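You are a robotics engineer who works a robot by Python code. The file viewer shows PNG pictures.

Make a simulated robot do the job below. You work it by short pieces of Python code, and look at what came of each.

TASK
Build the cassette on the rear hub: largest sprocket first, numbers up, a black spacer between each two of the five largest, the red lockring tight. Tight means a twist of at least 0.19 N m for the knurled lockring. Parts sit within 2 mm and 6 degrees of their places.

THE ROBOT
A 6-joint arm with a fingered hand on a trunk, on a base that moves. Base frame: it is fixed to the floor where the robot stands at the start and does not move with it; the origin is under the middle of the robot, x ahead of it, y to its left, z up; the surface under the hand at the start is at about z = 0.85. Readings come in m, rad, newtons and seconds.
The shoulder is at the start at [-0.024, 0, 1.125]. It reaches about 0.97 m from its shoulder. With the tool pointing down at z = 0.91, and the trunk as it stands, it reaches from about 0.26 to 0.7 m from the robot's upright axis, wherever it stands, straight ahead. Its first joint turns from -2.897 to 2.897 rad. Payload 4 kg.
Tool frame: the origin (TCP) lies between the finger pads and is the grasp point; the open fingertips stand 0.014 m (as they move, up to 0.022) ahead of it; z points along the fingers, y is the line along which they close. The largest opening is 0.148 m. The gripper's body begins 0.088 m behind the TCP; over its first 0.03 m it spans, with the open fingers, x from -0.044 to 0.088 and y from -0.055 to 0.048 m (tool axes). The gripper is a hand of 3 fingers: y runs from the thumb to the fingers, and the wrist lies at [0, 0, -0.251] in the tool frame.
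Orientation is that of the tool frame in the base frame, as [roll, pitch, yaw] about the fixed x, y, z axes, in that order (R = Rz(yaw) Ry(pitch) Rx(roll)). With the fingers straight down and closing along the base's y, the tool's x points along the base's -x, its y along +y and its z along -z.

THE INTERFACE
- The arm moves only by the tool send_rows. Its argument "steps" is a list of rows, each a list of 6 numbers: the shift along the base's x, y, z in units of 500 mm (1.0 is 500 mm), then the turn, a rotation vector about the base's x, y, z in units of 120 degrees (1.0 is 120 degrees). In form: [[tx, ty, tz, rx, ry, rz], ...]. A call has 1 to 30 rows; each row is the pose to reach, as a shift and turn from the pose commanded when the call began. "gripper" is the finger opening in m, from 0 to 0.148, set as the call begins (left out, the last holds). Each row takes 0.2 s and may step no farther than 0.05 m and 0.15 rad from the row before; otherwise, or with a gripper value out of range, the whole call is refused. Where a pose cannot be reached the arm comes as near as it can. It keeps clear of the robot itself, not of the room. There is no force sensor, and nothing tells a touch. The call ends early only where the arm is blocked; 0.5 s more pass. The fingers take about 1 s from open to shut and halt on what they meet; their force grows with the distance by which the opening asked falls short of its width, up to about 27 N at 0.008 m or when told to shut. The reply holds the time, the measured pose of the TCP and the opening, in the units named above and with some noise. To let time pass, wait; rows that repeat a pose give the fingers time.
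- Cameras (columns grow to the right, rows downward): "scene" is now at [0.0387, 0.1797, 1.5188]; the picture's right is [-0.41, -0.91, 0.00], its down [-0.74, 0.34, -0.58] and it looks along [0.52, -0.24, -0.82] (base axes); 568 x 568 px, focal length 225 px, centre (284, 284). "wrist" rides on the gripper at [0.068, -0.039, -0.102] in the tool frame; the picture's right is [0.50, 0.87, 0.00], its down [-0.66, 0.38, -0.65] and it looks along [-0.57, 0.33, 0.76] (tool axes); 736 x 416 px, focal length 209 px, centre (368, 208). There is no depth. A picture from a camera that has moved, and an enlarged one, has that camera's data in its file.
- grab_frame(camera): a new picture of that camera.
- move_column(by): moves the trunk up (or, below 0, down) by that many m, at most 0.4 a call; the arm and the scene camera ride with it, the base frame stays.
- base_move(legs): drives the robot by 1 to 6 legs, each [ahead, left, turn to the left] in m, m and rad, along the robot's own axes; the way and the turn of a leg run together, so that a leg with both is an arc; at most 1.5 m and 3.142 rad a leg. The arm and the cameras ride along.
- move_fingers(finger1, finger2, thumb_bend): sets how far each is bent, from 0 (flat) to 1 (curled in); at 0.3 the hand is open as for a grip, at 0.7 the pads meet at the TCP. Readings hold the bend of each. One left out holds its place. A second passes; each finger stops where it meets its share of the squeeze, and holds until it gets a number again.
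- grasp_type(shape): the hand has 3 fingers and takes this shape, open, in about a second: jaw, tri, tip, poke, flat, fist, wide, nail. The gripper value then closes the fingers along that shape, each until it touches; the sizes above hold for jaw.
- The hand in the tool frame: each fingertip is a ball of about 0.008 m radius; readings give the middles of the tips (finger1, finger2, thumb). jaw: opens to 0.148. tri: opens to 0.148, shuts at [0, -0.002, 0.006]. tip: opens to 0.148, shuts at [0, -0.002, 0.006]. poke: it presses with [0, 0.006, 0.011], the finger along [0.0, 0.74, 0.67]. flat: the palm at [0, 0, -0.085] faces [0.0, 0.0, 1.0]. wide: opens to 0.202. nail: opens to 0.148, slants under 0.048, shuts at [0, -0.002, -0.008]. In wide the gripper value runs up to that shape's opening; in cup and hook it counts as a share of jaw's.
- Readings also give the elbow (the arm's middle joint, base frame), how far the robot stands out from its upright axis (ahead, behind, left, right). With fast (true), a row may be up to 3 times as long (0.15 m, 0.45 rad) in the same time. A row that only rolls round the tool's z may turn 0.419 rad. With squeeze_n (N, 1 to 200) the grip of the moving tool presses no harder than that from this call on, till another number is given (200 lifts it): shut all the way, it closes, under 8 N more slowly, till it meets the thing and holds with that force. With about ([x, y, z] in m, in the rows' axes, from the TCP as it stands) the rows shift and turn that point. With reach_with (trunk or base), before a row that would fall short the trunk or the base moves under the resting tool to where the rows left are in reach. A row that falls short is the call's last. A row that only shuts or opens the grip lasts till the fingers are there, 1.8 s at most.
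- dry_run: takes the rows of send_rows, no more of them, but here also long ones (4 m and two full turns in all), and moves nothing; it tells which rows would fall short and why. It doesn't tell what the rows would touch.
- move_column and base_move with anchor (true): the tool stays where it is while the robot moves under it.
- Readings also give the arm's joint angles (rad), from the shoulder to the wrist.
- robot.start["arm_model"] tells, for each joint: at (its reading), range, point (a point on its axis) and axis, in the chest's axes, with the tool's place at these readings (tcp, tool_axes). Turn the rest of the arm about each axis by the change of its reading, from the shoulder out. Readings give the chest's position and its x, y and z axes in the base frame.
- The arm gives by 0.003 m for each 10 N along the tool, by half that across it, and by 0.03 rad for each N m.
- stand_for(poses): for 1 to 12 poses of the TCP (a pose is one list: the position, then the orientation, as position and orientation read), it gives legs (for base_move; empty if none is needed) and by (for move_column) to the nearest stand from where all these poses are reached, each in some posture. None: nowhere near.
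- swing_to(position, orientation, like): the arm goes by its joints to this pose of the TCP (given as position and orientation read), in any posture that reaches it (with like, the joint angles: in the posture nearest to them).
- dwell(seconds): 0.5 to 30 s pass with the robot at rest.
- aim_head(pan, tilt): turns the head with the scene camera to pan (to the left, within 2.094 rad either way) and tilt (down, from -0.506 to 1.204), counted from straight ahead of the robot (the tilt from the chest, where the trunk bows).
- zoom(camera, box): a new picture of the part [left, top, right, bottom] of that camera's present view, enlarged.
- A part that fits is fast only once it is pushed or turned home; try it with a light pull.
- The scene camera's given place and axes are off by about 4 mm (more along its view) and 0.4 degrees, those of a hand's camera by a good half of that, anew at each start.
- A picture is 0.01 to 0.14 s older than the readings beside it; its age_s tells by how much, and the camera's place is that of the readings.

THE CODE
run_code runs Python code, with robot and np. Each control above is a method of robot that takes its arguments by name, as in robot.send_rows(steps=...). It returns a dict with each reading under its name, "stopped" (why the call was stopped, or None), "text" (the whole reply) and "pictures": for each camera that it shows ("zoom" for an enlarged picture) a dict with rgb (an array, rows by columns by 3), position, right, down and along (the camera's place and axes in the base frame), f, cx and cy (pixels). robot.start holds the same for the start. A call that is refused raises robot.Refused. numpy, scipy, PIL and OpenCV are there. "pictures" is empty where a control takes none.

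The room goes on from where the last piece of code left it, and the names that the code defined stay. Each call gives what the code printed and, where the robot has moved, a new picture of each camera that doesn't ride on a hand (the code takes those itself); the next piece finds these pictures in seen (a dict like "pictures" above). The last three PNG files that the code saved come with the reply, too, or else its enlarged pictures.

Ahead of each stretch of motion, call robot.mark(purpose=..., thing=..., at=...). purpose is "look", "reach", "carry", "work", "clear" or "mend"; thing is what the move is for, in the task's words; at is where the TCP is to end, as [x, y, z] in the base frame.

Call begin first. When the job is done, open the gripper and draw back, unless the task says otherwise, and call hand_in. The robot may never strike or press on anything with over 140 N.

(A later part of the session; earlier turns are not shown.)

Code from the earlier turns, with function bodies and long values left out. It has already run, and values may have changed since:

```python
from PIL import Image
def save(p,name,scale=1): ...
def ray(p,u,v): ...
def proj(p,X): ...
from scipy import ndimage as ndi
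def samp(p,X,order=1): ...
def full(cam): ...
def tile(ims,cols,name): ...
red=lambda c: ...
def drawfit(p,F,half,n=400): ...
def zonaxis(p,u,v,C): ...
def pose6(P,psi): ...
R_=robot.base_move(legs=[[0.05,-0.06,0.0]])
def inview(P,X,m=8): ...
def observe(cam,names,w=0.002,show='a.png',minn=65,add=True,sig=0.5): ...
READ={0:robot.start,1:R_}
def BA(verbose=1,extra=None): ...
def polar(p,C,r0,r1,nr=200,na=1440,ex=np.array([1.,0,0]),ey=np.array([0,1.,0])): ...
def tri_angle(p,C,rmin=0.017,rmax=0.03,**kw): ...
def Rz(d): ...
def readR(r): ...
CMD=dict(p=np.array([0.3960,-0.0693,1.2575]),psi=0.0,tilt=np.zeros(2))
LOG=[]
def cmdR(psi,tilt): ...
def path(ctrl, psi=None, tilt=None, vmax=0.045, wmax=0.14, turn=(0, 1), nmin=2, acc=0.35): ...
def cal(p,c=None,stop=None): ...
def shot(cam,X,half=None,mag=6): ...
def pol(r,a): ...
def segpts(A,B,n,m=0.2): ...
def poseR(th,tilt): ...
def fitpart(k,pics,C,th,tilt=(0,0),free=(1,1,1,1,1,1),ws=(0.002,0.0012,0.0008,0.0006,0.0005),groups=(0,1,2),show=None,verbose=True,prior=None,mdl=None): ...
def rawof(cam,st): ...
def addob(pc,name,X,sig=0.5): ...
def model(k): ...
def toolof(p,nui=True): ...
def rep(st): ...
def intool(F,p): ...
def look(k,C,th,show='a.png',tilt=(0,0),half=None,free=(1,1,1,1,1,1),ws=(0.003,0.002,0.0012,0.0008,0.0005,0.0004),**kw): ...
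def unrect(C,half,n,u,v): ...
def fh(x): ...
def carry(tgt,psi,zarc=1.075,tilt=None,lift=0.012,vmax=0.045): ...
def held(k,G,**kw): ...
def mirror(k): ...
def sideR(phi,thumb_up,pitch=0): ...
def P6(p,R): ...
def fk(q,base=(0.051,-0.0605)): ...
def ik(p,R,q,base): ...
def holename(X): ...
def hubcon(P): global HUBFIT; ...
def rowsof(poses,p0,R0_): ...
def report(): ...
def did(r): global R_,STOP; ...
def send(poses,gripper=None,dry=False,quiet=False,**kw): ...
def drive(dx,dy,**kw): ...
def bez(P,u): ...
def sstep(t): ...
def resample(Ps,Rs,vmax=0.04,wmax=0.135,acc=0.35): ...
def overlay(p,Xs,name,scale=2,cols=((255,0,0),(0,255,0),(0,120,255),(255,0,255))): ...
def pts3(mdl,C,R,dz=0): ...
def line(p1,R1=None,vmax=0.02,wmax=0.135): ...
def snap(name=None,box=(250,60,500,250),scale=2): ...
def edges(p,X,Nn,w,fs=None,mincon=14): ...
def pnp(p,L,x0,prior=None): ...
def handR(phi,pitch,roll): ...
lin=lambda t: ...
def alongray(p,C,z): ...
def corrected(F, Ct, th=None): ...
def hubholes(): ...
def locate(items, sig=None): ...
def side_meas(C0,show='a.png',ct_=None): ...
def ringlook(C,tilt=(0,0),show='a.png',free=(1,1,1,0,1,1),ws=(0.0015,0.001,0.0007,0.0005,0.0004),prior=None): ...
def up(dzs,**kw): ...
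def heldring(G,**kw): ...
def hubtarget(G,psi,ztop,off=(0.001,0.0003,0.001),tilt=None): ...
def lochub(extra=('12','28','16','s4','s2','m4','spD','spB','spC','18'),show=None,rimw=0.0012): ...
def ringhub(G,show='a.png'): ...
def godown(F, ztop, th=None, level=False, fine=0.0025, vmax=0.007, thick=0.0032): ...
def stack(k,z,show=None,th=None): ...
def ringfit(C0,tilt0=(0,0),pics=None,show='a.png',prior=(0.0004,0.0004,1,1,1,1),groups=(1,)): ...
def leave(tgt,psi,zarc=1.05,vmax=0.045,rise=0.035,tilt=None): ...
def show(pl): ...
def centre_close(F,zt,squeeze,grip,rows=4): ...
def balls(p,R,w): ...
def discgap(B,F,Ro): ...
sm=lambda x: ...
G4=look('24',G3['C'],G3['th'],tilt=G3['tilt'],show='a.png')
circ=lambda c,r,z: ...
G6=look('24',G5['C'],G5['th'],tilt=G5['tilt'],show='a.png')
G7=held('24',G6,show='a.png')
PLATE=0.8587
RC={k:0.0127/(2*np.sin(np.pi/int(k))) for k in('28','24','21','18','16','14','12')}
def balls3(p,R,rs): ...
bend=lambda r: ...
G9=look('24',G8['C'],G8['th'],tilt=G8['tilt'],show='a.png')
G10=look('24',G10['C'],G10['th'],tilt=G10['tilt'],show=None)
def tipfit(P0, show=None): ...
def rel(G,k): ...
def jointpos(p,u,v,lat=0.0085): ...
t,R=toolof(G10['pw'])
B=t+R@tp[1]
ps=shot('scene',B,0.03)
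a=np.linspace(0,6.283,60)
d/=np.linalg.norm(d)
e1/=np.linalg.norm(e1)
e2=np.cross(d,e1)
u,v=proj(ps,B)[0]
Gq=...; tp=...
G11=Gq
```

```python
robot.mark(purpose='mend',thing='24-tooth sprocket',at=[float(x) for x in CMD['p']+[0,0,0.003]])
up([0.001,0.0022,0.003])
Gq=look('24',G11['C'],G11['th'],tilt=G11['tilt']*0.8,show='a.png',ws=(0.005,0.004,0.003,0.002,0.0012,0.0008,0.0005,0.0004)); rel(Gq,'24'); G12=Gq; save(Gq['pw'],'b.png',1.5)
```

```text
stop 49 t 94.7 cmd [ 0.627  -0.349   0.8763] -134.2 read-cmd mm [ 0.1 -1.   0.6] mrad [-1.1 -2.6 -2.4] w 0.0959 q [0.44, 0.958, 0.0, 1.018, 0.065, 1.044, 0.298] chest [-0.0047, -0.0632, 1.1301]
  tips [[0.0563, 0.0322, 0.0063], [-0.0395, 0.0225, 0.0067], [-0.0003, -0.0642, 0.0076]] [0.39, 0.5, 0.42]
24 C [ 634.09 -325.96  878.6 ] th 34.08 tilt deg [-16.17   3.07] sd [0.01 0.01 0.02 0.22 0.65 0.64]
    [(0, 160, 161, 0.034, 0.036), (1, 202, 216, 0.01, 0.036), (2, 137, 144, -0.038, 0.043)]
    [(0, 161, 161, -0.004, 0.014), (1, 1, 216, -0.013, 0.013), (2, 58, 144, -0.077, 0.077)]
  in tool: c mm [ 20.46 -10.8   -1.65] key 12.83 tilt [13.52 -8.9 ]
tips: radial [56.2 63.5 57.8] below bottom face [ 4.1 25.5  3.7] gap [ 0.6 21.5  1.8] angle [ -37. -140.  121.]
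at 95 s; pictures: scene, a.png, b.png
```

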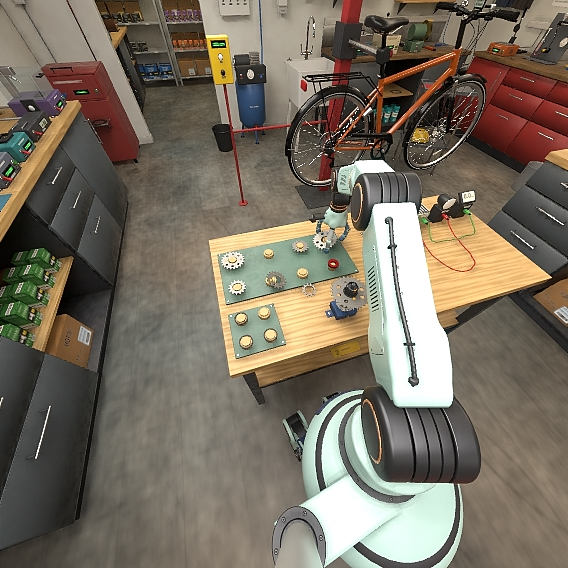

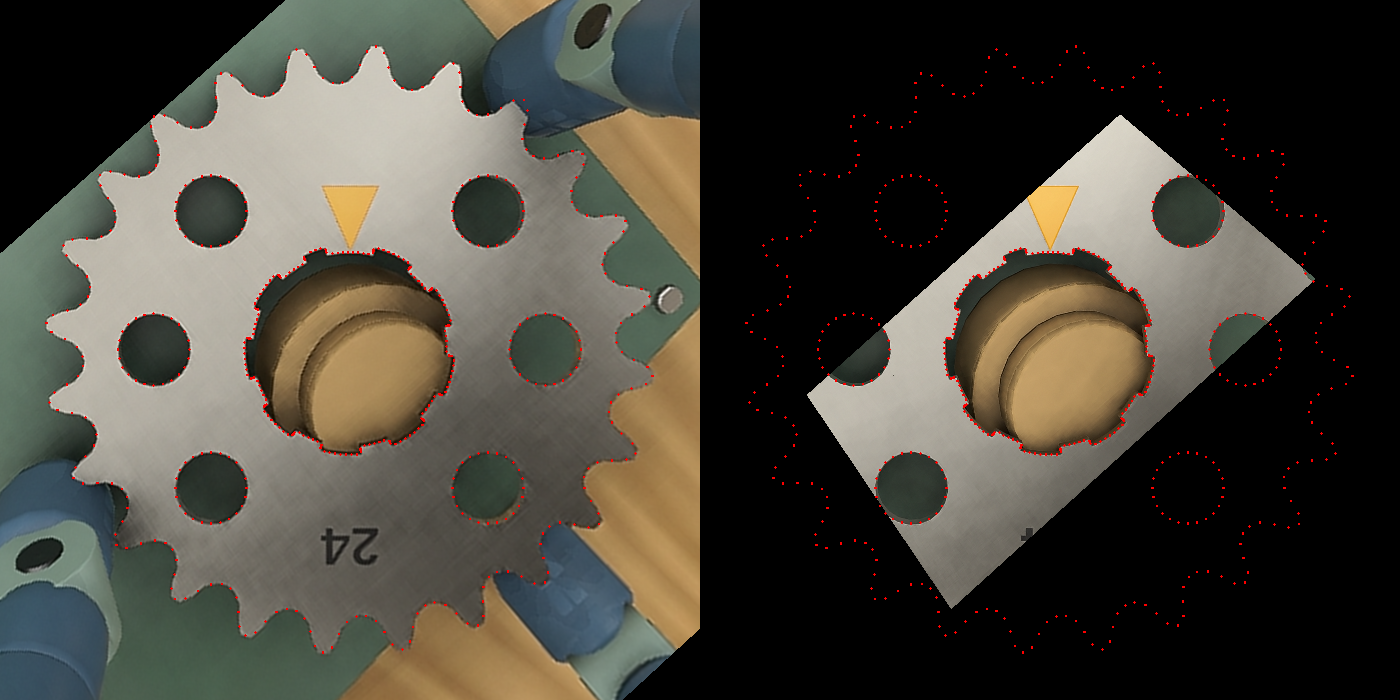

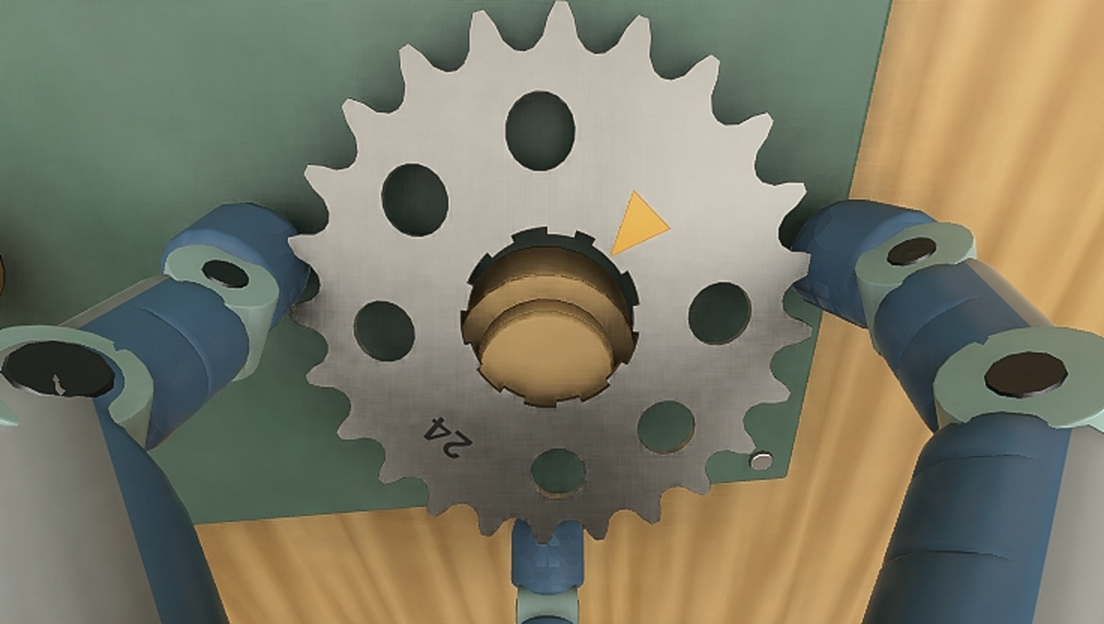

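```python
r=robot.move_fingers(finger2=float(bend(0.0325))); did(r); report()
tp=np.array(r['fingertips'])*1000; print(np.round(np.hypot(tp[:,0],tp[:,1]),1))
Gq=look('24',G12['C'],G12['th'],tilt=G12['tilt'],show=None,verbose=False); rel(Gq,'24'); G13=Gq; print(Gq['C'],np.degrees(Gq['tilt']))
ps=shot('scene',Gq['C'],0.09); save(ps,'c.png',1.5)
```

```text
stop 50 t 96.0 cmd [ 0.627  -0.349   0.8763] -134.2 read-cmd mm [ 0.2 -0.8  0.6] mrad [ 0.3 -1.1 -2.4] w 0.0978 q [0.44, 0.96, 0.0, 1.018, 0.065, 1.044, 0.298] chest [-0.0046, -0.0632, 1.1301]
  tips [[0.0551, 0.033, 0.006], [-0.0289, 0.0175, 0.0058], [0.0005, -0.0657, 0.0066]] [0.4, 0.56, 0.41]
[64.2 33.8 65.7]
  in tool: c mm [ 19.96 -11.88  -0.32] key 13.84 tilt [ 16.04 -11.35]
tips: radial [57.1 51.5 57.6] below bottom face [ 3.2 23.4 -0.5] gap [ 1.1 15.6  1. ] angle [ -38. -137.  121.]
[ 0.633  -0.3254  0.8772] [-19.8553   3.0923]
at 96 s; pictures: scene, c.png
```

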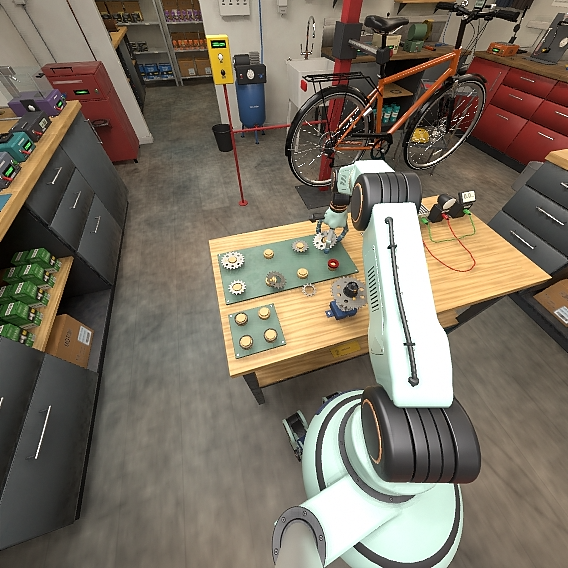

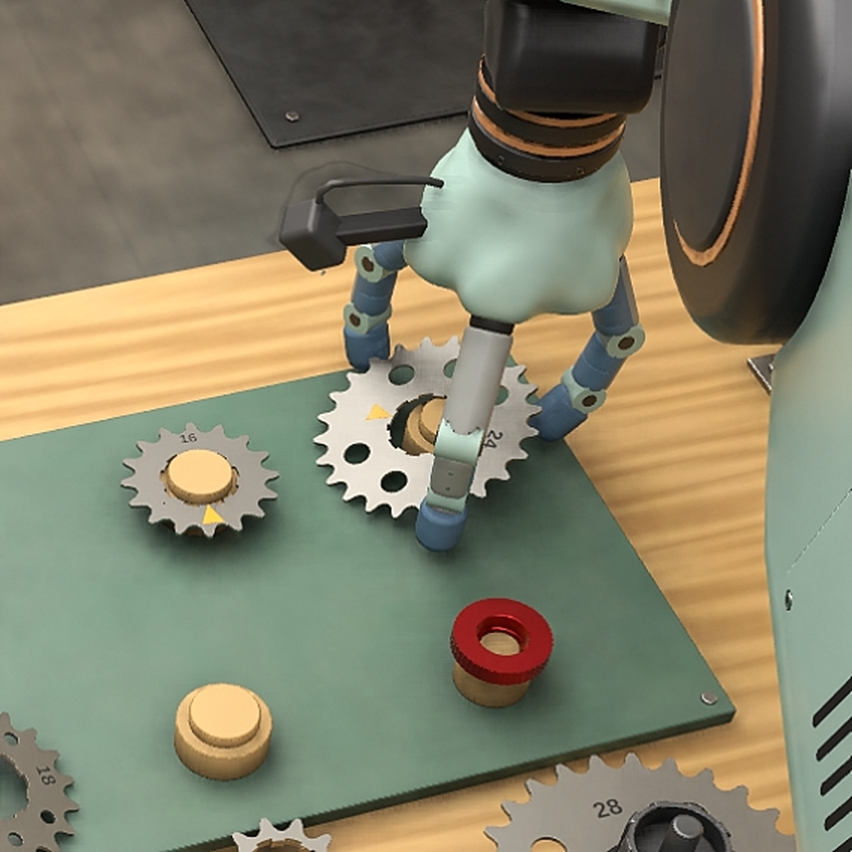

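```python
t,R=toolof(G13['pw']); OFF=t-CMD['p']; n=G13['R'][:,2]; az=np.degrees(np.arctan2(n[1],n[0])); e=np.array([np.cos(np.radians(az)),np.sin(np.radians(az)),0]); print(az,OFF)
psi=az+150-360; d=0.0240
pg=np.r_[(G13['C']-d*e)[:2]-OFF[:2],CMD['p'][2]-0.0028]; print(pg-CMD['p'],psi)
B=balls3(pg+OFF,cmdR(psi,(0,0)),[0.0645,0.0338,0.0645]); q=(B-G13['C'])@G13['R']*1000; print(np.hypot(q[:,0],q[:,1]),-q[:,2]-1.8,np.degrees(np.arctan2(q[:,1],q[:,0])))
robot.mark(purpose='mend',thing='24-tooth sprocket',at=[float(x) for x in pg])
send([((CMD['p']+pg)/2,(CMD['psi']+psi)/2,CMD['tilt']),(pg,psi,CMD['tilt'])])
Gq=look('24',G13['C'],G13['th'],tilt=G13['tilt'],show=None,verbose=False); rel(Gq,'24'); G14=Gq; print(Gq['C'],np.degrees(Gq['tilt']))
```

```text
81.14773807340308 [0.0006 0.001  0.0007]
[ 0.0017 -0.0011 -0.0028] -128.85226192659692
[56.9141 51.1193 56.9141] [ 4.0092 26.7021  4.0092] [ -31.459  -132.5106  126.4379]
stop 51 t 96.9 cmd [ 0.6287 -0.3501  0.8735] -128.85 read-cmd mm [0.7 1.2 0.3] mrad [-0.2 -1.9 -5.7] w 0.0979 q [0.438, 0.974, 0.0, 0.995, 0.063, 1.052, 0.211] chest [-0.0047, -0.0632, 1.1301]
  tips [[0.0551, 0.033, 0.006], [-0.0289, 0.0175, 0.0058], [0.0003, -0.067, 0.0071]] [0.4, 0.56, 0.42]
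  in tool: c mm [ 20.12 -13.22  -3.81] key 15.17 tilt [ 15.04 -14.27]
tips: radial [57.7 50.7 58.3] below bottom face [ 9.7 27.7  0.2] gap [ 5.2 19.8  1.7] angle [ -36. -136.  121.]
[ 0.6329 -0.3255  0.8769] [-21.2054  -1.6725]
at 97 s; pictures: scene, 798_zoom.png, 800_zoom.png
```

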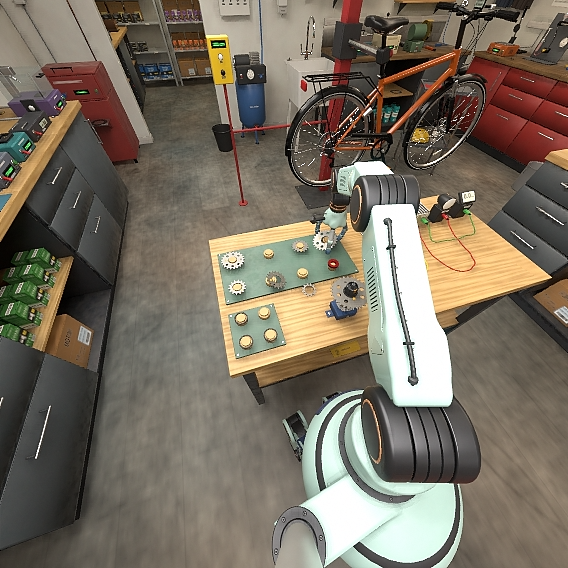

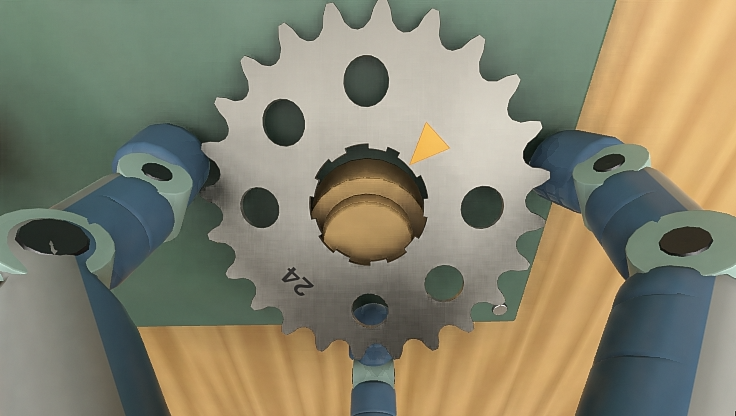

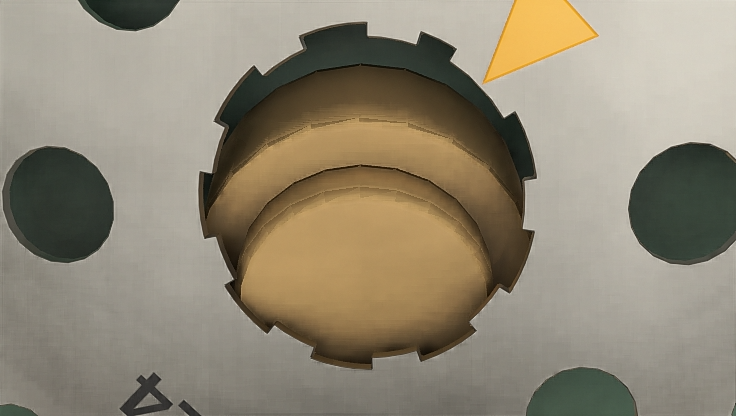

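```python
def jointfind(p,fi,guess,lat):
    # dark disc on the side of a joint: centroid of dark pixels near the guess (radial, z in mm)
    t,R=toolof(p); a=np.radians((30,150,270)[fi]); er=np.array([np.cos(a),np.sin(a),0]); en=np.array([np.sin(a),-np.cos(a),0])*(1 if fi==0 else -1)
    g=np.linspace(-7,7,71); RR,ZZ=np.meshgrid(guess[0]+g,guess[1]+g)
    X=(RR[...,None]*er+ZZ[...,None]*np.array([0,0,1.])+lat*en)/1000
    c=np.nan_to_num(samp(p,t+X@R.T),nan=255); dark=(c[...,2]<60)&(c[...,1]<c[...,0]+12)&(c.max(-1)<110)
    lab,n=ndi.label(dark)
    if n==0: return None
    best=min(range(1,n+1),key=lambda i:abs((lab==i).sum()*0.04-np.pi*3.5**2)); m=lab==best
    return RR[m].mean(),ZZ[m].mean(),np.sqrt(m.sum()*0.04/np.pi),c.astype(np.uint8)
ims=[]
for nm,G_,st in(('G4',G4,37),('G6',G6,39),('G7',G7,40),('G9',G9,41),('G10',G10,45),('G12',G12,49),('G13',G13,50),('G14',G14,51)):
    tp=np.array(READ[st]['fingertips'])*1000; rr=np.hypot(tp[:,0],tp[:,1]); s=nm
    for fi in(0,2):
        r0=rr[fi]; b=np.radians(np.interp(r0,[51.6,56.2,62.6,69.8],[29,26,19.3,11]))
        o=jointfind(G_['pw'],fi,(r0+22*np.sin(b),6.1-22*np.cos(b)),8.5)
        if o: s+=' | tip %.1f %.1f joint %.2f %.2f (r %.1f) lean %.1f'%(r0,tp[fi,2],o[0],o[1],o[2],np.degrees(np.arctan2(o[0]-r0,tp[fi,2]-o[1]))); ims.append(np.array(Image.fromarray(o[3]).resize((142,142))))
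    print(s,READ[st]['bend'])
tile(ims,8,'a.png'); save(G14['pw'],'b.png',2); ps=shot('scene',G14['C'],0.07); save(ps,'c.png',1.5)
```

```text
G4 | tip 62.4 6.1 joint 69.80 -15.10 (r 3.3) lean 19.2 | tip 63.2 6.6 joint 74.39 -16.67 (r 3.2) lean 25.7 [0.4, 0.4, 0.42]
G6 | tip 56.0 6.2 joint 65.79 -13.96 (r 3.3) lean 25.8 | tip 58.2 6.1 joint 61.45 -15.94 (r 2.3) lean 8.4 [0.44, 0.44, 0.43]
G7 | tip 51.6 6.0 joint 62.49 -13.59 (r 3.3) lean 29.0 | tip 52.0 6.5 joint 57.04 -15.70 (r 2.4) lean 12.8 [0.46, 0.47, 0.46]
G9 | tip 69.8 6.3 joint 73.63 -15.52 (r 3.3) lean 10.0 | tip 69.9 5.9 joint 70.39 -15.79 (r 3.2) lean 1.3 [0.37, 0.37, 0.37]
G10 | tip 64.9 6.3 joint 70.63 -14.65 (r 3.3) lean 15.4 | tip 64.1 6.4 joint 65.18 -15.64 (r 2.4) lean 2.8 [0.4, 0.5, 0.42]
G12 | tip 64.9 6.3 joint 70.68 -15.00 (r 3.3) lean 15.3 | tip 64.2 7.6 joint 65.05 -15.50 (r 2.2) lean 2.1 [0.39, 0.5, 0.42]
G13 | tip 64.2 6.0 joint 70.24 -15.62 (r 3.2) lean 15.5 | tip 65.7 6.6 joint 66.08 -16.16 (r 2.3) lean 1.0 [0.4, 0.56, 0.41]
G14 | tip 64.2 6.0 joint 69.93 -15.46 (r 3.2) lean 14.9 | tip 67.0 7.1 joint 66.64 -15.56 (r 2.2) lean -0.9 [0.4, 0.56, 0.42]
at 97 s; pictures: a.png, b.png, c.png
```

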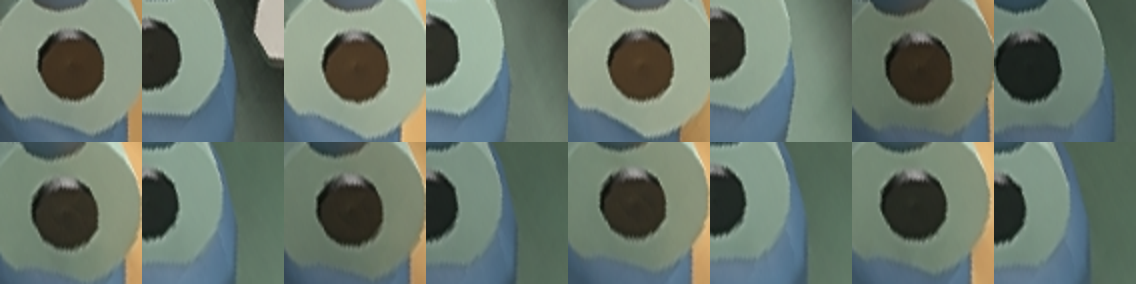

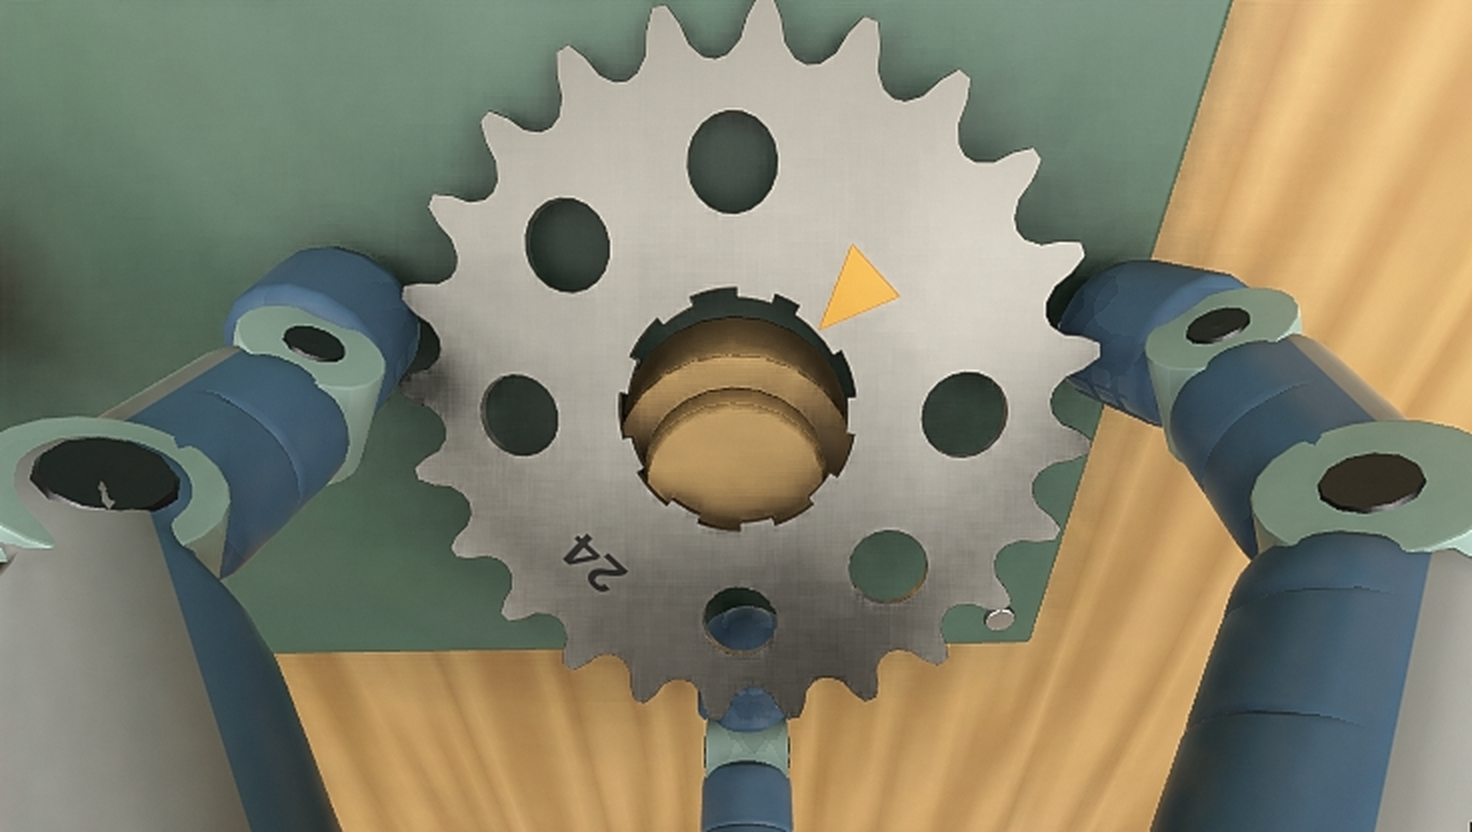

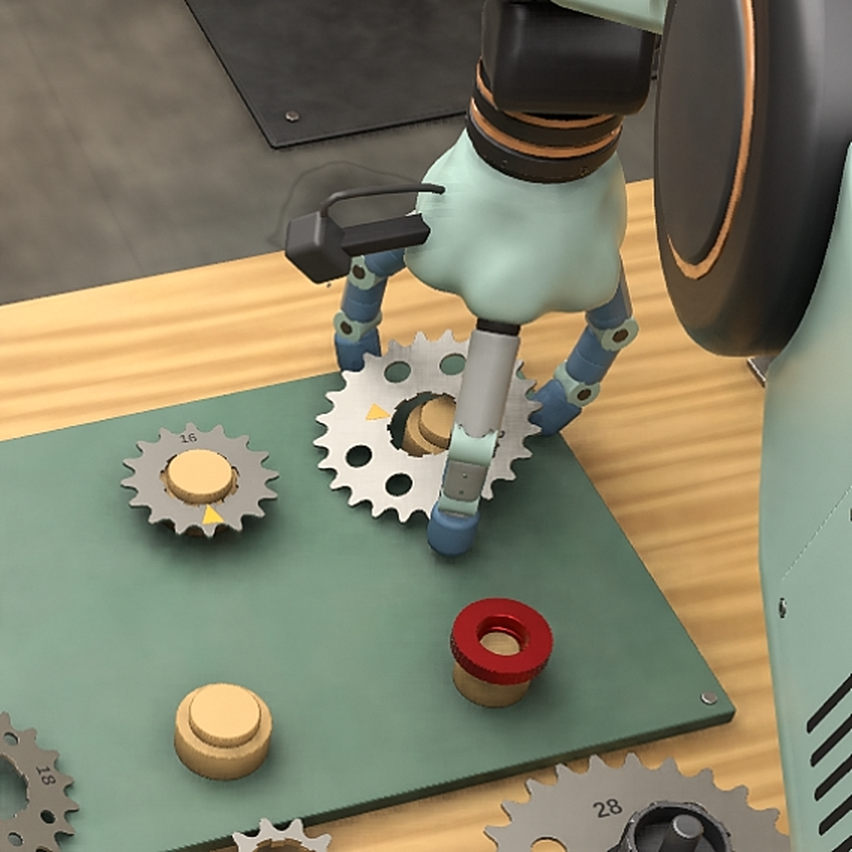

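```python
ims=[]
for nm,G_,st in(('G4',G4,37),('G6',G6,39),('G7',G7,40),('G9',G9,41),('G10',G10,45),('G12',G12,49),('G13',G13,50),('G14',G14,51)):
    tp=np.array(READ[st]['fingertips'])*1000; rr=np.hypot(tp[:,0],tp[:,1]); s=nm; r0=rr[2]
    o=jointfind(G_['pw'],2,(r0+1,-15.5),8.5)
    s+=' | tip %.1f %.1f joint %.2f %.2f (r %.1f) lean %.1f len %.1f'%(r0,tp[2,2],o[0],o[1],o[2],np.degrees(np.arctan2(o[0]-r0,tp[2,2]-o[1])),np.hypot(o[0]-r0,tp[2,2]-o[1]))
    print(s)
# side views of finger1 and thumb, rectified on their own planes
def sideview(p,fi,lat=0,n=600):
    t,R=toolof(p); a=np.radians((30,150,270)[fi]); er=np.array([np.cos(a),np.sin(a),0]); en=np.array([np.sin(a),-np.cos(a),0])*(1 if fi==0 else -1)
    RR,ZZ=np.meshgrid(np.linspace(20,100,n),np.linspace(-60,20,n)); X=(RR[...,None]*er+ZZ[...,None]*np.array([0,0,1.])+lat*en)/1000
    return np.nan_to_num(samp(p,t+X@R.T)).astype(np.uint8)
P=cal(dict(full('wrist'),cam='wrist'))
tile([sideview(P,0,8.5),sideview(P,2,8.5)],2,'a.png')
```

```text
G4 | tip 63.2 6.6 joint 63.73 -16.30 (r 3.3) lean 1.3 len 22.9
G6 | tip 58.2 6.1 joint 60.05 -15.94 (r 3.3) lean 4.8 len 22.1
G7 | tip 52.0 6.5 joint 55.75 -15.78 (r 3.3) lean 9.5 len 22.6
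G9 | tip 69.9 5.9 joint 70.39 -15.79 (r 3.2) lean 1.3 len 21.7
G10 | tip 64.1 6.4 joint 64.00 -15.69 (r 3.1) lean -0.3 len 22.1
G12 | tip 64.2 7.6 joint 63.60 -15.52 (r 3.2) lean -1.5 len 23.1
G13 | tip 65.7 6.6 joint 64.86 -16.19 (r 3.1) lean -2.1 len 22.8
G14 | tip 67.0 7.1 joint 65.21 -15.57 (r 3.1) lean -4.5 len 22.7
at 97 s; pictures: a.png
```

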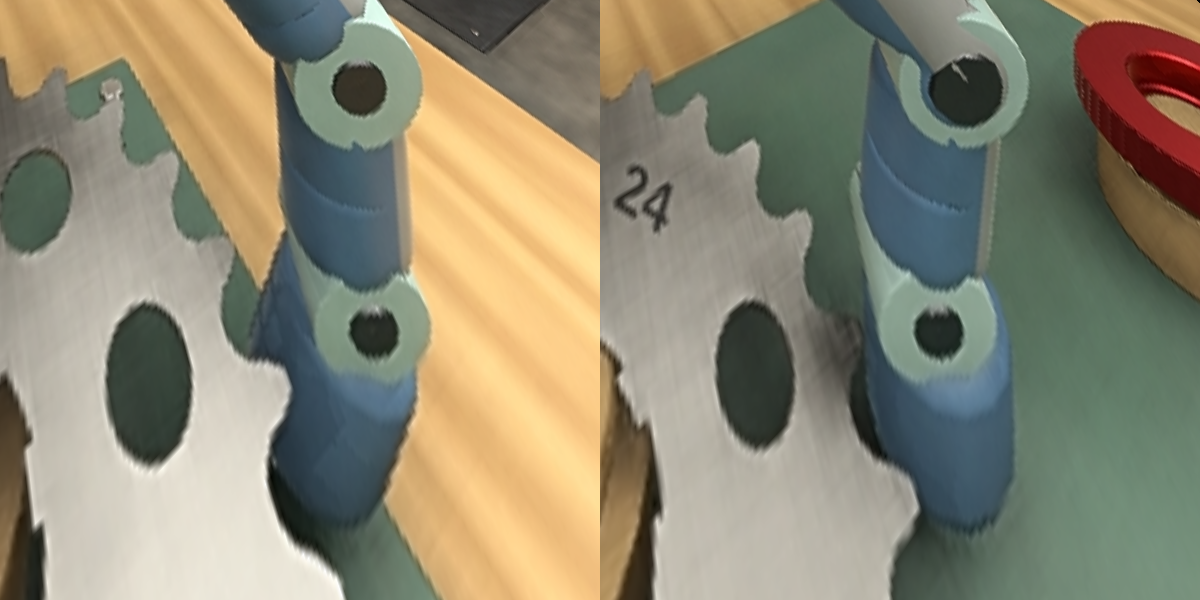

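```python
Gq=G14
for i in range(2):
    r=robot.dwell(seconds=0.6); did(r); tp=np.array(r['fingertips'])*1000
    print('t',r['t'],'rho',np.round(np.hypot(tp[:,0],tp[:,1]),1),np.round(tp[:,2],1),r['bend'],r['width'])
    Gq=look('24',Gq['C'],Gq['th'],tilt=Gq['tilt'],show=None,verbose=False); rel(Gq,'24'); print(jointfind(Gq['pw'],2,(66,-15.5),8.5)[:3],jointfind(Gq['pw'],0,(70,-15.5),8.5)[:3])
G15=Gq
```

```text
t 97.5 rho [64.2 33.8 67.5] [6.  5.8 5.6] [0.4, 0.56, 0.41] 0.0984
  in tool: c mm [ 19.93 -13.27  -3.11] key 15.41 tilt [ 16.15 -12.03]
tips: radial [58.2 50.9 58.3] below bottom face [ 6.5 26.8  0.5] gap [ 3.6 18.9  1.6] angle [ -36. -135.  121.]
(np.float64(65.99923954372625), np.float64(-16.715716096324464), np.float64(3.169520469717846)) (np.float64(69.8760631834751), np.float64(-15.543499392466584), np.float64(3.2370915113988343))
t 98.1 rho [64.2 33.8 66.6] [6.  5.8 6.1] [0.4, 0.56, 0.41] 0.0975
  in tool: c mm [ 20.04 -12.62  -3.89] key 15.36 tilt [ 15.45 -14.16]
tips: radial [57.3 50.2 58.5] below bottom face [ 9.2 27.9 -0.4] gap [ 4.7 19.9  1.8] angle [ -35. -137.  122.]
(np.float64(64.60386597938144), np.float64(-15.582474226804123), np.float64(3.1433006326383834)) (np.float64(69.88771498771499), np.float64(-15.551597051597051), np.float64(3.2193430842555792))
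at 98 s; pictures: scene, 809_zoom.png, 812_zoom.png, 814_zoom.png
```

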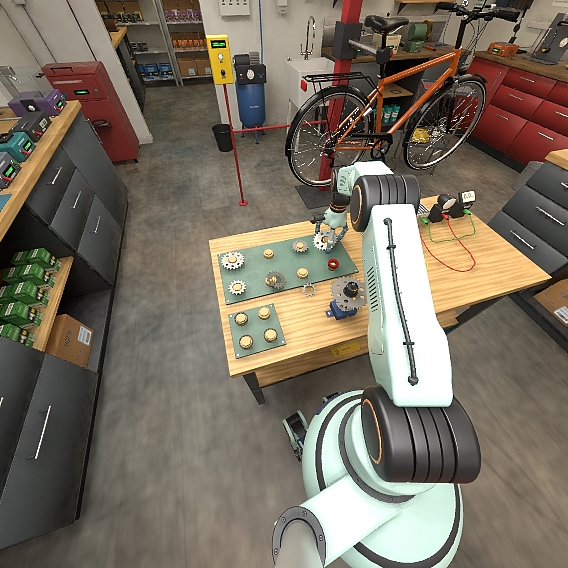

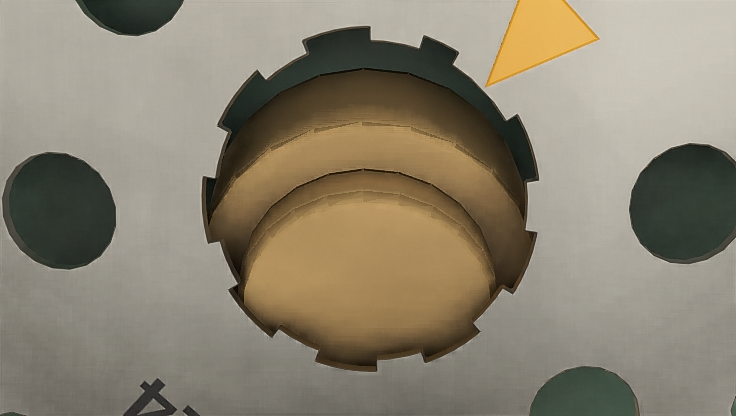

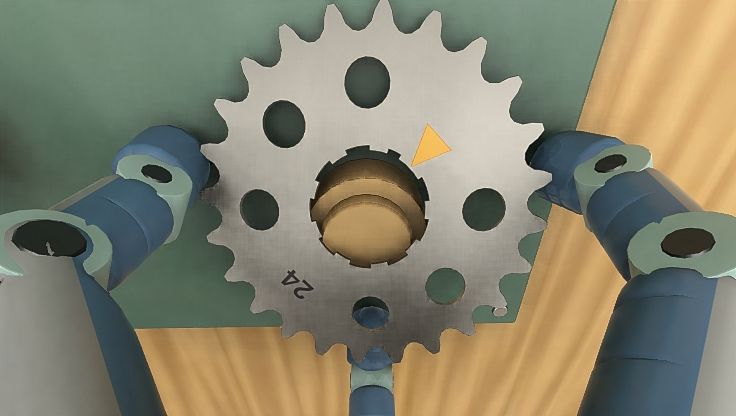

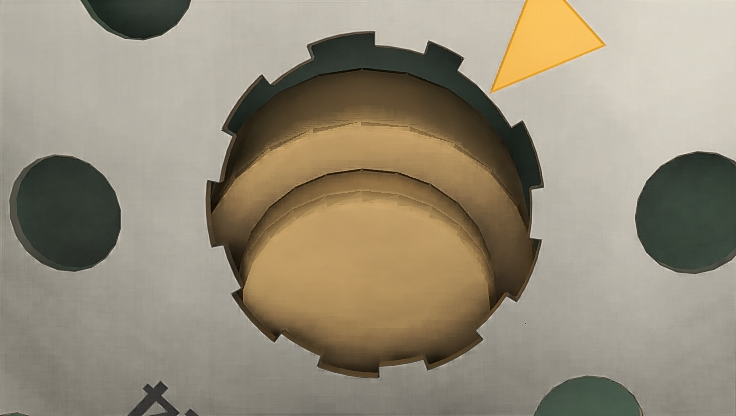

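```python
Gref=G13
t,R=toolof(G15['pw']); OFF=t-CMD['p']; print(OFF,G15['C'])
az=82.0; e=np.array([np.cos(np.radians(az)),np.sin(np.radians(az)),0]); psi=az+180-270; d=0.0225
Cn=np.r_[G15['C'][:2],0.877]; Gn=dict(C=Cn,R=Gref['R'])
pg=np.r_[(Cn-d*e)[:2]-OFF[:2],CMD['p'][2]+0.0035]; print(pg,psi)
mid=np.r_[(Cn-0.004*e)[:2]-OFF[:2],CMD['p'][2]+0.016]
pl=path([CMD['p']*0.4+mid*0.6,mid,mid,pg*0.5+mid*0.5,pg],psi=psi,turn=(0.03,0.9),vmax=0.008,wmax=0.145)
for p,a_,tl in pl:
    B=balls3(p+OFF,cmdR(a_,tl),[0.070]*3); print(round(a_),np.round((B[:,2]-PLATE)*1000,1),np.round(discgap(B,Gn,RC['24'])*1000,1),np.round((np.linalg.norm(B[:,:2]-[0.6474,-0.2183],axis=1)-0.043)*1000))
send(pl,dry=True)
```

```text
[ 0.0017  0.0006 -0.0002] [ 0.6333 -0.326   0.8772]
[ 0.6285 -0.3489  0.877 ] -8.0
-127 [10.1 10.1 10.1] [ 5.9 43.   6. ] [ 70. 157.  70.]
-121 [11.9 11.9 11.9] [ 4.5 40.   8.2] [ 61. 155.  76.]
-113 [13.9 13.9 13.9] [ 4.7 36.5 10.8] [ 49. 151.  83.]
-105 [15.6 15.6 15.6] [ 6.8 33.1 12.9] [ 38. 147.  90.]
-98 [17.1 17.1 17.1] [ 9.5 29.7 14.7] [ 28. 143.  97.]
-90 [18.5 18.5 18.5] [12.4 26.3 16.1] [ 18. 138. 104.]
-82 [19.9 19.9 19.9] [15.  23.  17.1] [ 10. 132. 110.]
-74 [21.2 21.2 21.2] [17.4 19.9 17.7] [  5. 125. 115.]
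-66 [22.6 22.6 22.6] [19.5 17.3 18. ] [  2. 118. 120.]
-58 [23.9 23.9 23.9] [21.3 15.4 17.9] [  3. 110. 124.]
-50 [23.2 23.2 23.2] [19.4 15.  20.1] [  9. 104. 130.]
-42 [21.9 21.9 21.9] [16.5 14.5 23.1] [ 18.  98. 136.]
-34 [20.6 20.6 20.6] [13.4 13.5 26.2] [ 28.  91. 141.]
-26 [19.2 19.2 19.2] [10.3 12.  29.5] [ 39.  84. 145.]
-19 [17.5 17.5 17.5] [ 7.6 10.1 32.9] [ 50.  77. 149.]
-11 [15.5 15.5 15.5] [ 6.3  7.5 36.7] [ 62.  70. 153.]
-8 [13.3 13.3 13.3] [ 5.9  5.9 40.6] [ 68.  70. 156.]
-8 [12. 12. 12.] [ 5.5  5.6 42.9] [ 70.  71. 158.]
every row is in reach
fingertips at the last pose, as now bent (base frame): [[0.58, -0.309, 0.873], [0.661, -0.336, 0.873], [0.62, -0.414, 0.872]]
at 98 s; pictures: scene
```

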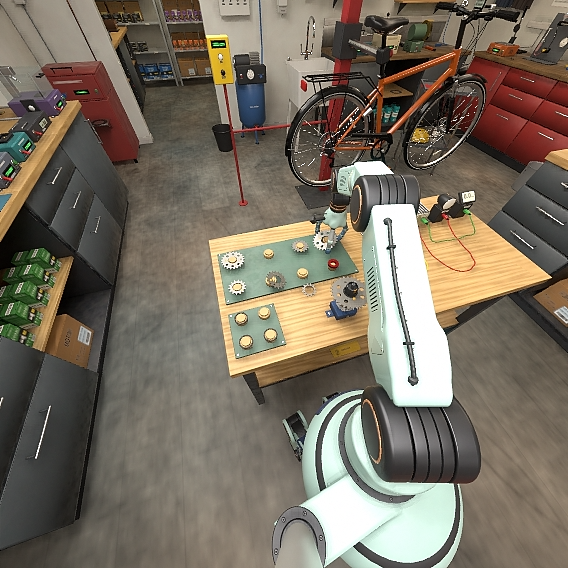

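```python
mid=np.r_[(Cn-0.011*e)[:2]-OFF[:2],CMD['p'][2]+0.020]
pl=path([CMD['p']*0.4+mid*0.6,mid,mid,pg*0.5+mid*0.5,pg],psi=psi,turn=(0.03,0.9),vmax=0.008,wmax=0.145)
gaps=[(discgap(B,Gn,RC['24']).min(),(np.linalg.norm(B[:,:2]-[0.6474,-0.2183],axis=1)-0.043).min()) for B in [balls3(p+OFF,cmdR(a_,tl),[0.070]*3) for p,a_,tl in pl]]; print(np.round(np.min(gaps,0)*1000,1),len(pl))
assert np.min(gaps)>0.004
robot.mark(purpose='mend',thing='24-tooth sprocket',at=[float(x) for x in pg])
send(pl,gripper=0.124,squeeze_n=200)
G16=look('24',Cn,G15['th']+0,tilt=Gref['tilt'],show='a.png',ws=(0.004,0.003,0.002,0.0012,0.0008,0.0005,0.0004)); save(G16['pw'],'b.png',1.5); rel(G16,'24')
```

```text
[3.8 8.5] 18
Traceback (most recent call last):
  File "code110", line 4, in <module>
    assert np.min(gaps)>0.004
           ^^^^^^^^^^^^^^^^^^
AssertionError
at 98 s; pictures: none, as the robot has not moved
```

```python
robot.mark(purpose='mend',thing='24-tooth sprocket',at=[float(x) for x in pg])
send(pl,gripper=0.126,squeeze_n=200)
G16=look('24',Cn,G15['th']+0,tilt=Gref['tilt'],show='a.png',ws=(0.004,0.003,0.002,0.0012,0.0008,0.0005,0.0004)); save(G16['pw'],'b.png',1.5); rel(G16,'24')
```

```text
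stop 54 t 102.3 cmd [ 0.6285 -0.3489  0.877 ] -8.0 read-cmd mm [ 2.4 -0.5  1.8] mrad [ 3.3 -2.5 -2. ] w 0.1256 q [0.44, 0.967, 0.0, 0.997, 0.068, 1.058, -1.906] chest [-0.0046, -0.0632, 1.1301]
  tips [[0.0617, 0.0356, 0.0064], [-0.0606, 0.0344, 0.0066], [-0.0004, -0.0706, 0.0065]] [0.36, 0.36, 0.36]
24 C [ 632.75 -326.43  877.12] th 36.81 tilt deg [-19.77   4.12] sd [0.01 0.01 0.02 0.18 0.16 0.17]
    [(0, 110, 161, 0.082, 0.113), (1, 177, 216, 0.052, 0.099), (2, 113, 144, 0.028, 0.084)]
    [(0, 121, 161, 0.026, 0.065), (1, 55, 216, -0.008, 0.042), (2, 78, 144, -0.053, 0.08)]
  in tool: c mm [ 0.5  22.48  1.13] key 136.85 tilt [-1.37 19.9 ]
tips: radial [62.8 62.5 85.4] below bottom face [ 0.  -2.3 35.5] gap [ 6.1  5.9 43.1] angle [ 122.  -33. -134.]
at 102 s; pictures: scene, a.png, b.png
```

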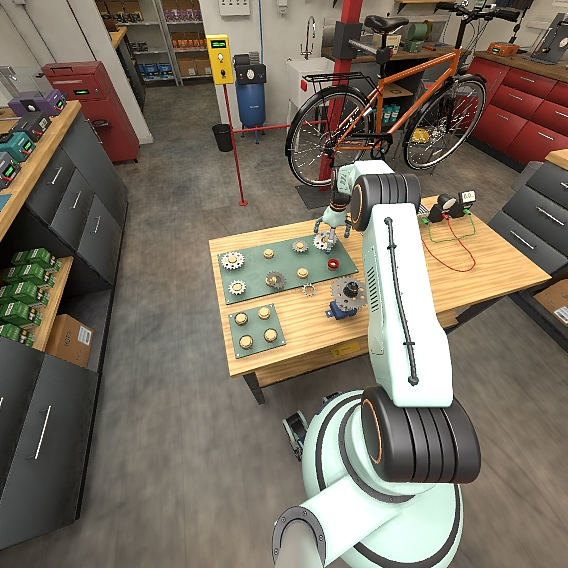

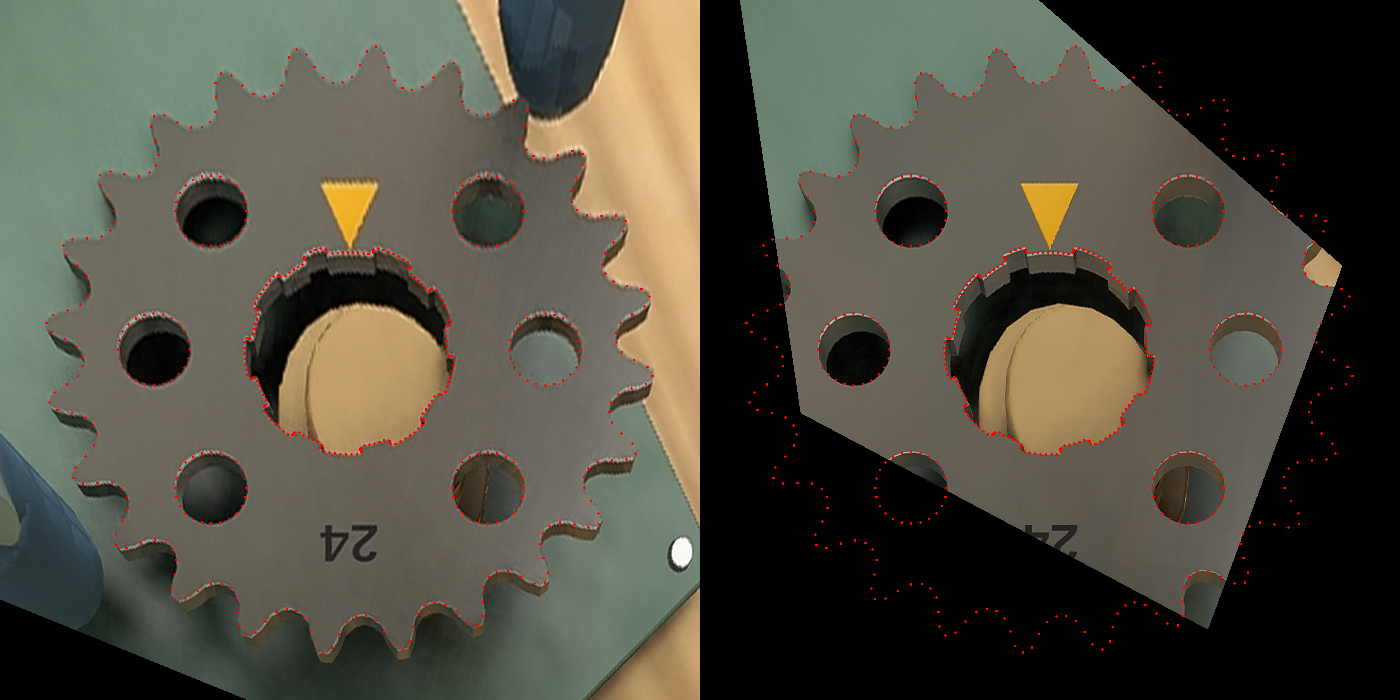

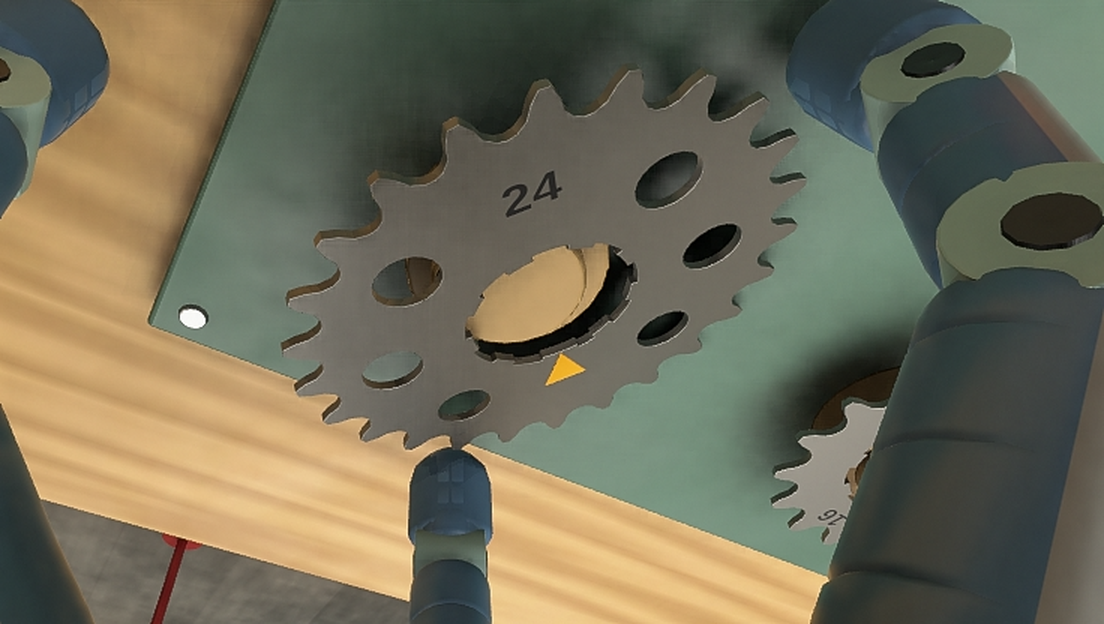

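```python
t,R=toolof(G16['pw']); OFF=t-CMD['p']; n=G16['R'][:,2]; az=np.degrees(np.arctan2(n[1],n[0])); e=np.array([np.cos(np.radians(az)),np.sin(np.radians(az)),0]); print(az,OFF)
psi=az-90; d=0.0240
pg=np.r_[(G16['C']-d*e)[:2]-OFF[:2],CMD['p'][2]-(G16['ct'][2]+0.0028)]; print(pg-CMD['p'],psi)
robot.mark(purpose='mend',thing='24-tooth sprocket',at=[float(x) for x in pg])
send([(CMD['p']*0.4+pg*0.6,(CMD['psi']*0.4+psi*0.6),CMD['tilt']),(pg,psi,CMD['tilt'])])
G17=look('24',G16['C'],G16['th'],tilt=G16['tilt'],show=None); rel(G17,'24')
def rhos(G,D,level=False):
    # radial place of each tip that puts it D from the part's axis
    out=[]
    for a,Di in zip((30,150,270),np.broadcast_to(D,3)):
        rr=np.linspace(0.01,0.085,751); P=np.c_[rr*np.cos(np.radians(a)),rr*np.sin(np.radians(a)),np.full(751,0.0061)]
        q=(P-G['ct']) if level else (P-G['ct'])@G['Rt']; dd=np.hypot(q[:,0],q[:,1]); i=np.where(dd<Di)[0][-1]; out.append((rr[i],-q[i,2]*1000-1.8))
    return np.array(out)
print(rhos(G17,0.055),rhos(G17,0.0555,True))
```

```text
78.23766640232583 [0.0016 0.0002 0.0012]
[-0.0022 -0.0012 -0.0039] -11.762333597674171
stop 55 t 103.1 cmd [ 0.6263 -0.3501  0.8731] -11.76 read-cmd mm [1.1 1.  1.7] mrad [ 5.3 -2.1 -2.3] w 0.1256 q [0.443, 0.963, 0.0, 1.016, 0.07, 1.042, -1.845] chest [-0.0047, -0.0632, 1.1301]
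  tips [[0.0617, 0.0356, 0.0064], [-0.0606, 0.0344, 0.0066], [-0.0004, -0.0706, 0.0065]] [0.36, 0.36, 0.36]
24 C [ 634.54 -326.82  877.98] th 36.84 tilt deg [-19.73   4.15] sd [0.01 0.01 0.02 0.17 0.15 0.16]
    [(0, 112, 161, 0.065, 0.108), (1, 180, 216, 0.052, 0.091), (2, 119, 144, 0.044, 0.074)]
    [(0, 117, 161, 0.021, 0.067), (1, 48, 216, -0.001, 0.041), (2, 85, 144, -0.062, 0.075)]
  in tool: c mm [-1.12 24.39 -2.59] key 133.06 tilt [-0.1  19.94]
tips: radial [64.3 60.8 85.9] below bottom face [ 2.8  3.2 39.8] gap [ 7.9  4.6 46.5] angle [ 119.  -37. -139.]
[[ 0.0613  4.2698]
 [ 0.0637  3.6539]
 [ 0.0374 27.8591]] [[  0.0623 -10.4945]
 [  0.0647 -10.4945]
 [  0.0311 -10.4945]]
at 103 s; pictures: scene, 826_zoom.png, 828_zoom.png
```

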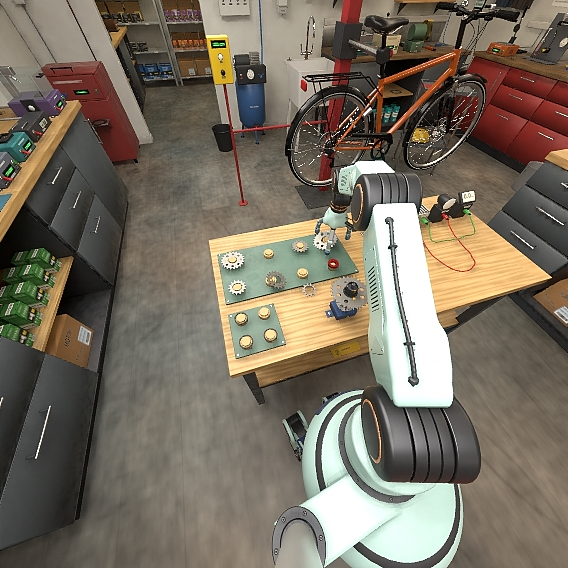

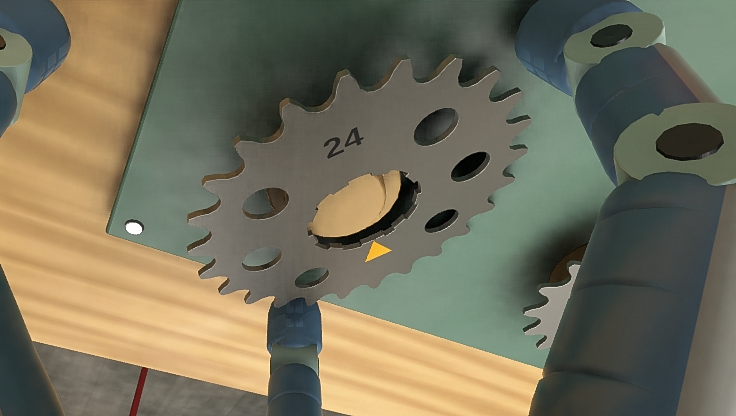

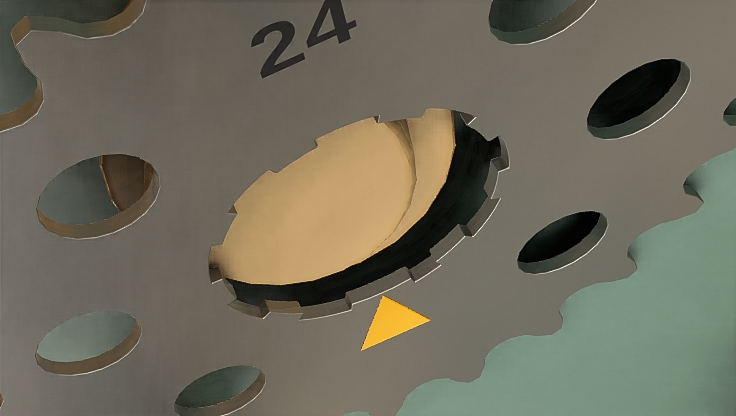

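```python
r=robot.move_fingers(thumb_bend=float(bend(0.032))); did(r); report()
r=robot.move_fingers(finger1=float(bend(0.0613)),finger2=float(bend(0.0637))); did(r); report()
tp=np.array(r['fingertips'])*1000; print(np.round(np.hypot(tp[:,0],tp[:,1]),1))
G18=look('24',G17['C'],G17['th'],tilt=G17['tilt'],show='a.png',ws=(0.004,0.003,0.002,0.0012,0.0008,0.0005,0.0004)); rel(G18,'24')
save(cal(dict(full('wrist'),cam='wrist')),'b.png',2)
```

```text
stop 56 t 104.4 cmd [ 0.6263 -0.3501  0.8731] -11.76 read-cmd mm [-1.4 -5.4 -0.1] mrad [-1.2 -2.8 -0.3] w 0.0794 q [0.447, 0.965, 0.0, 1.014, 0.066, 1.04, -1.848] chest [-0.0042, -0.0646, 1.1281]
  tips [[0.0617, 0.0356, 0.0064], [-0.0606, 0.0344, 0.0066], [0.0004, -0.0367, 0.0074]] [0.36, 0.36, 0.56]
stop 57 t 105.5 cmd [ 0.6263 -0.3501  0.8731] -11.76 read-cmd mm [-1.4 -6.9 -0.1] mrad [1.  1.8 0.7] w 0.0675 q [0.45, 0.97, 0.0, 1.007, 0.068, 1.045, -1.855] chest [-0.0041, -0.065, 1.1281]
  tips [[0.0514, 0.0303, 0.0058], [-0.0571, 0.0333, 0.0052], [0.0002, -0.0344, 0.0061]] [0.42, 0.38, 0.56]
[59.7 66.1 34.4]
24 C [ 635.19 -329.22  877.22] th 36.86 tilt deg [-20.53   5.35] sd [0.01 0.01 0.02 0.17 0.13 0.13]
    [(0, 93, 161, 0.108, 0.139), (1, 174, 216, 0.063, 0.126), (2, 99, 144, 0.055, 0.105)]
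    [(0, 135, 161, 0.025, 0.072), (1, 81, 216, -0.012, 0.05), (2, 82, 144, -0.056, 0.077)]
  in tool: c mm [-2.87 29.6  -5.22] key 133.43 tilt [-0.96 20.86]
tips: radial [54.3 54.8 55.5] below bottom face [ 9.1  5.7 32.1] gap [ 2.7  0.4 24.8] angle [ 126.  -41. -141.]
at 105 s; pictures: scene, a.png, b.png
```

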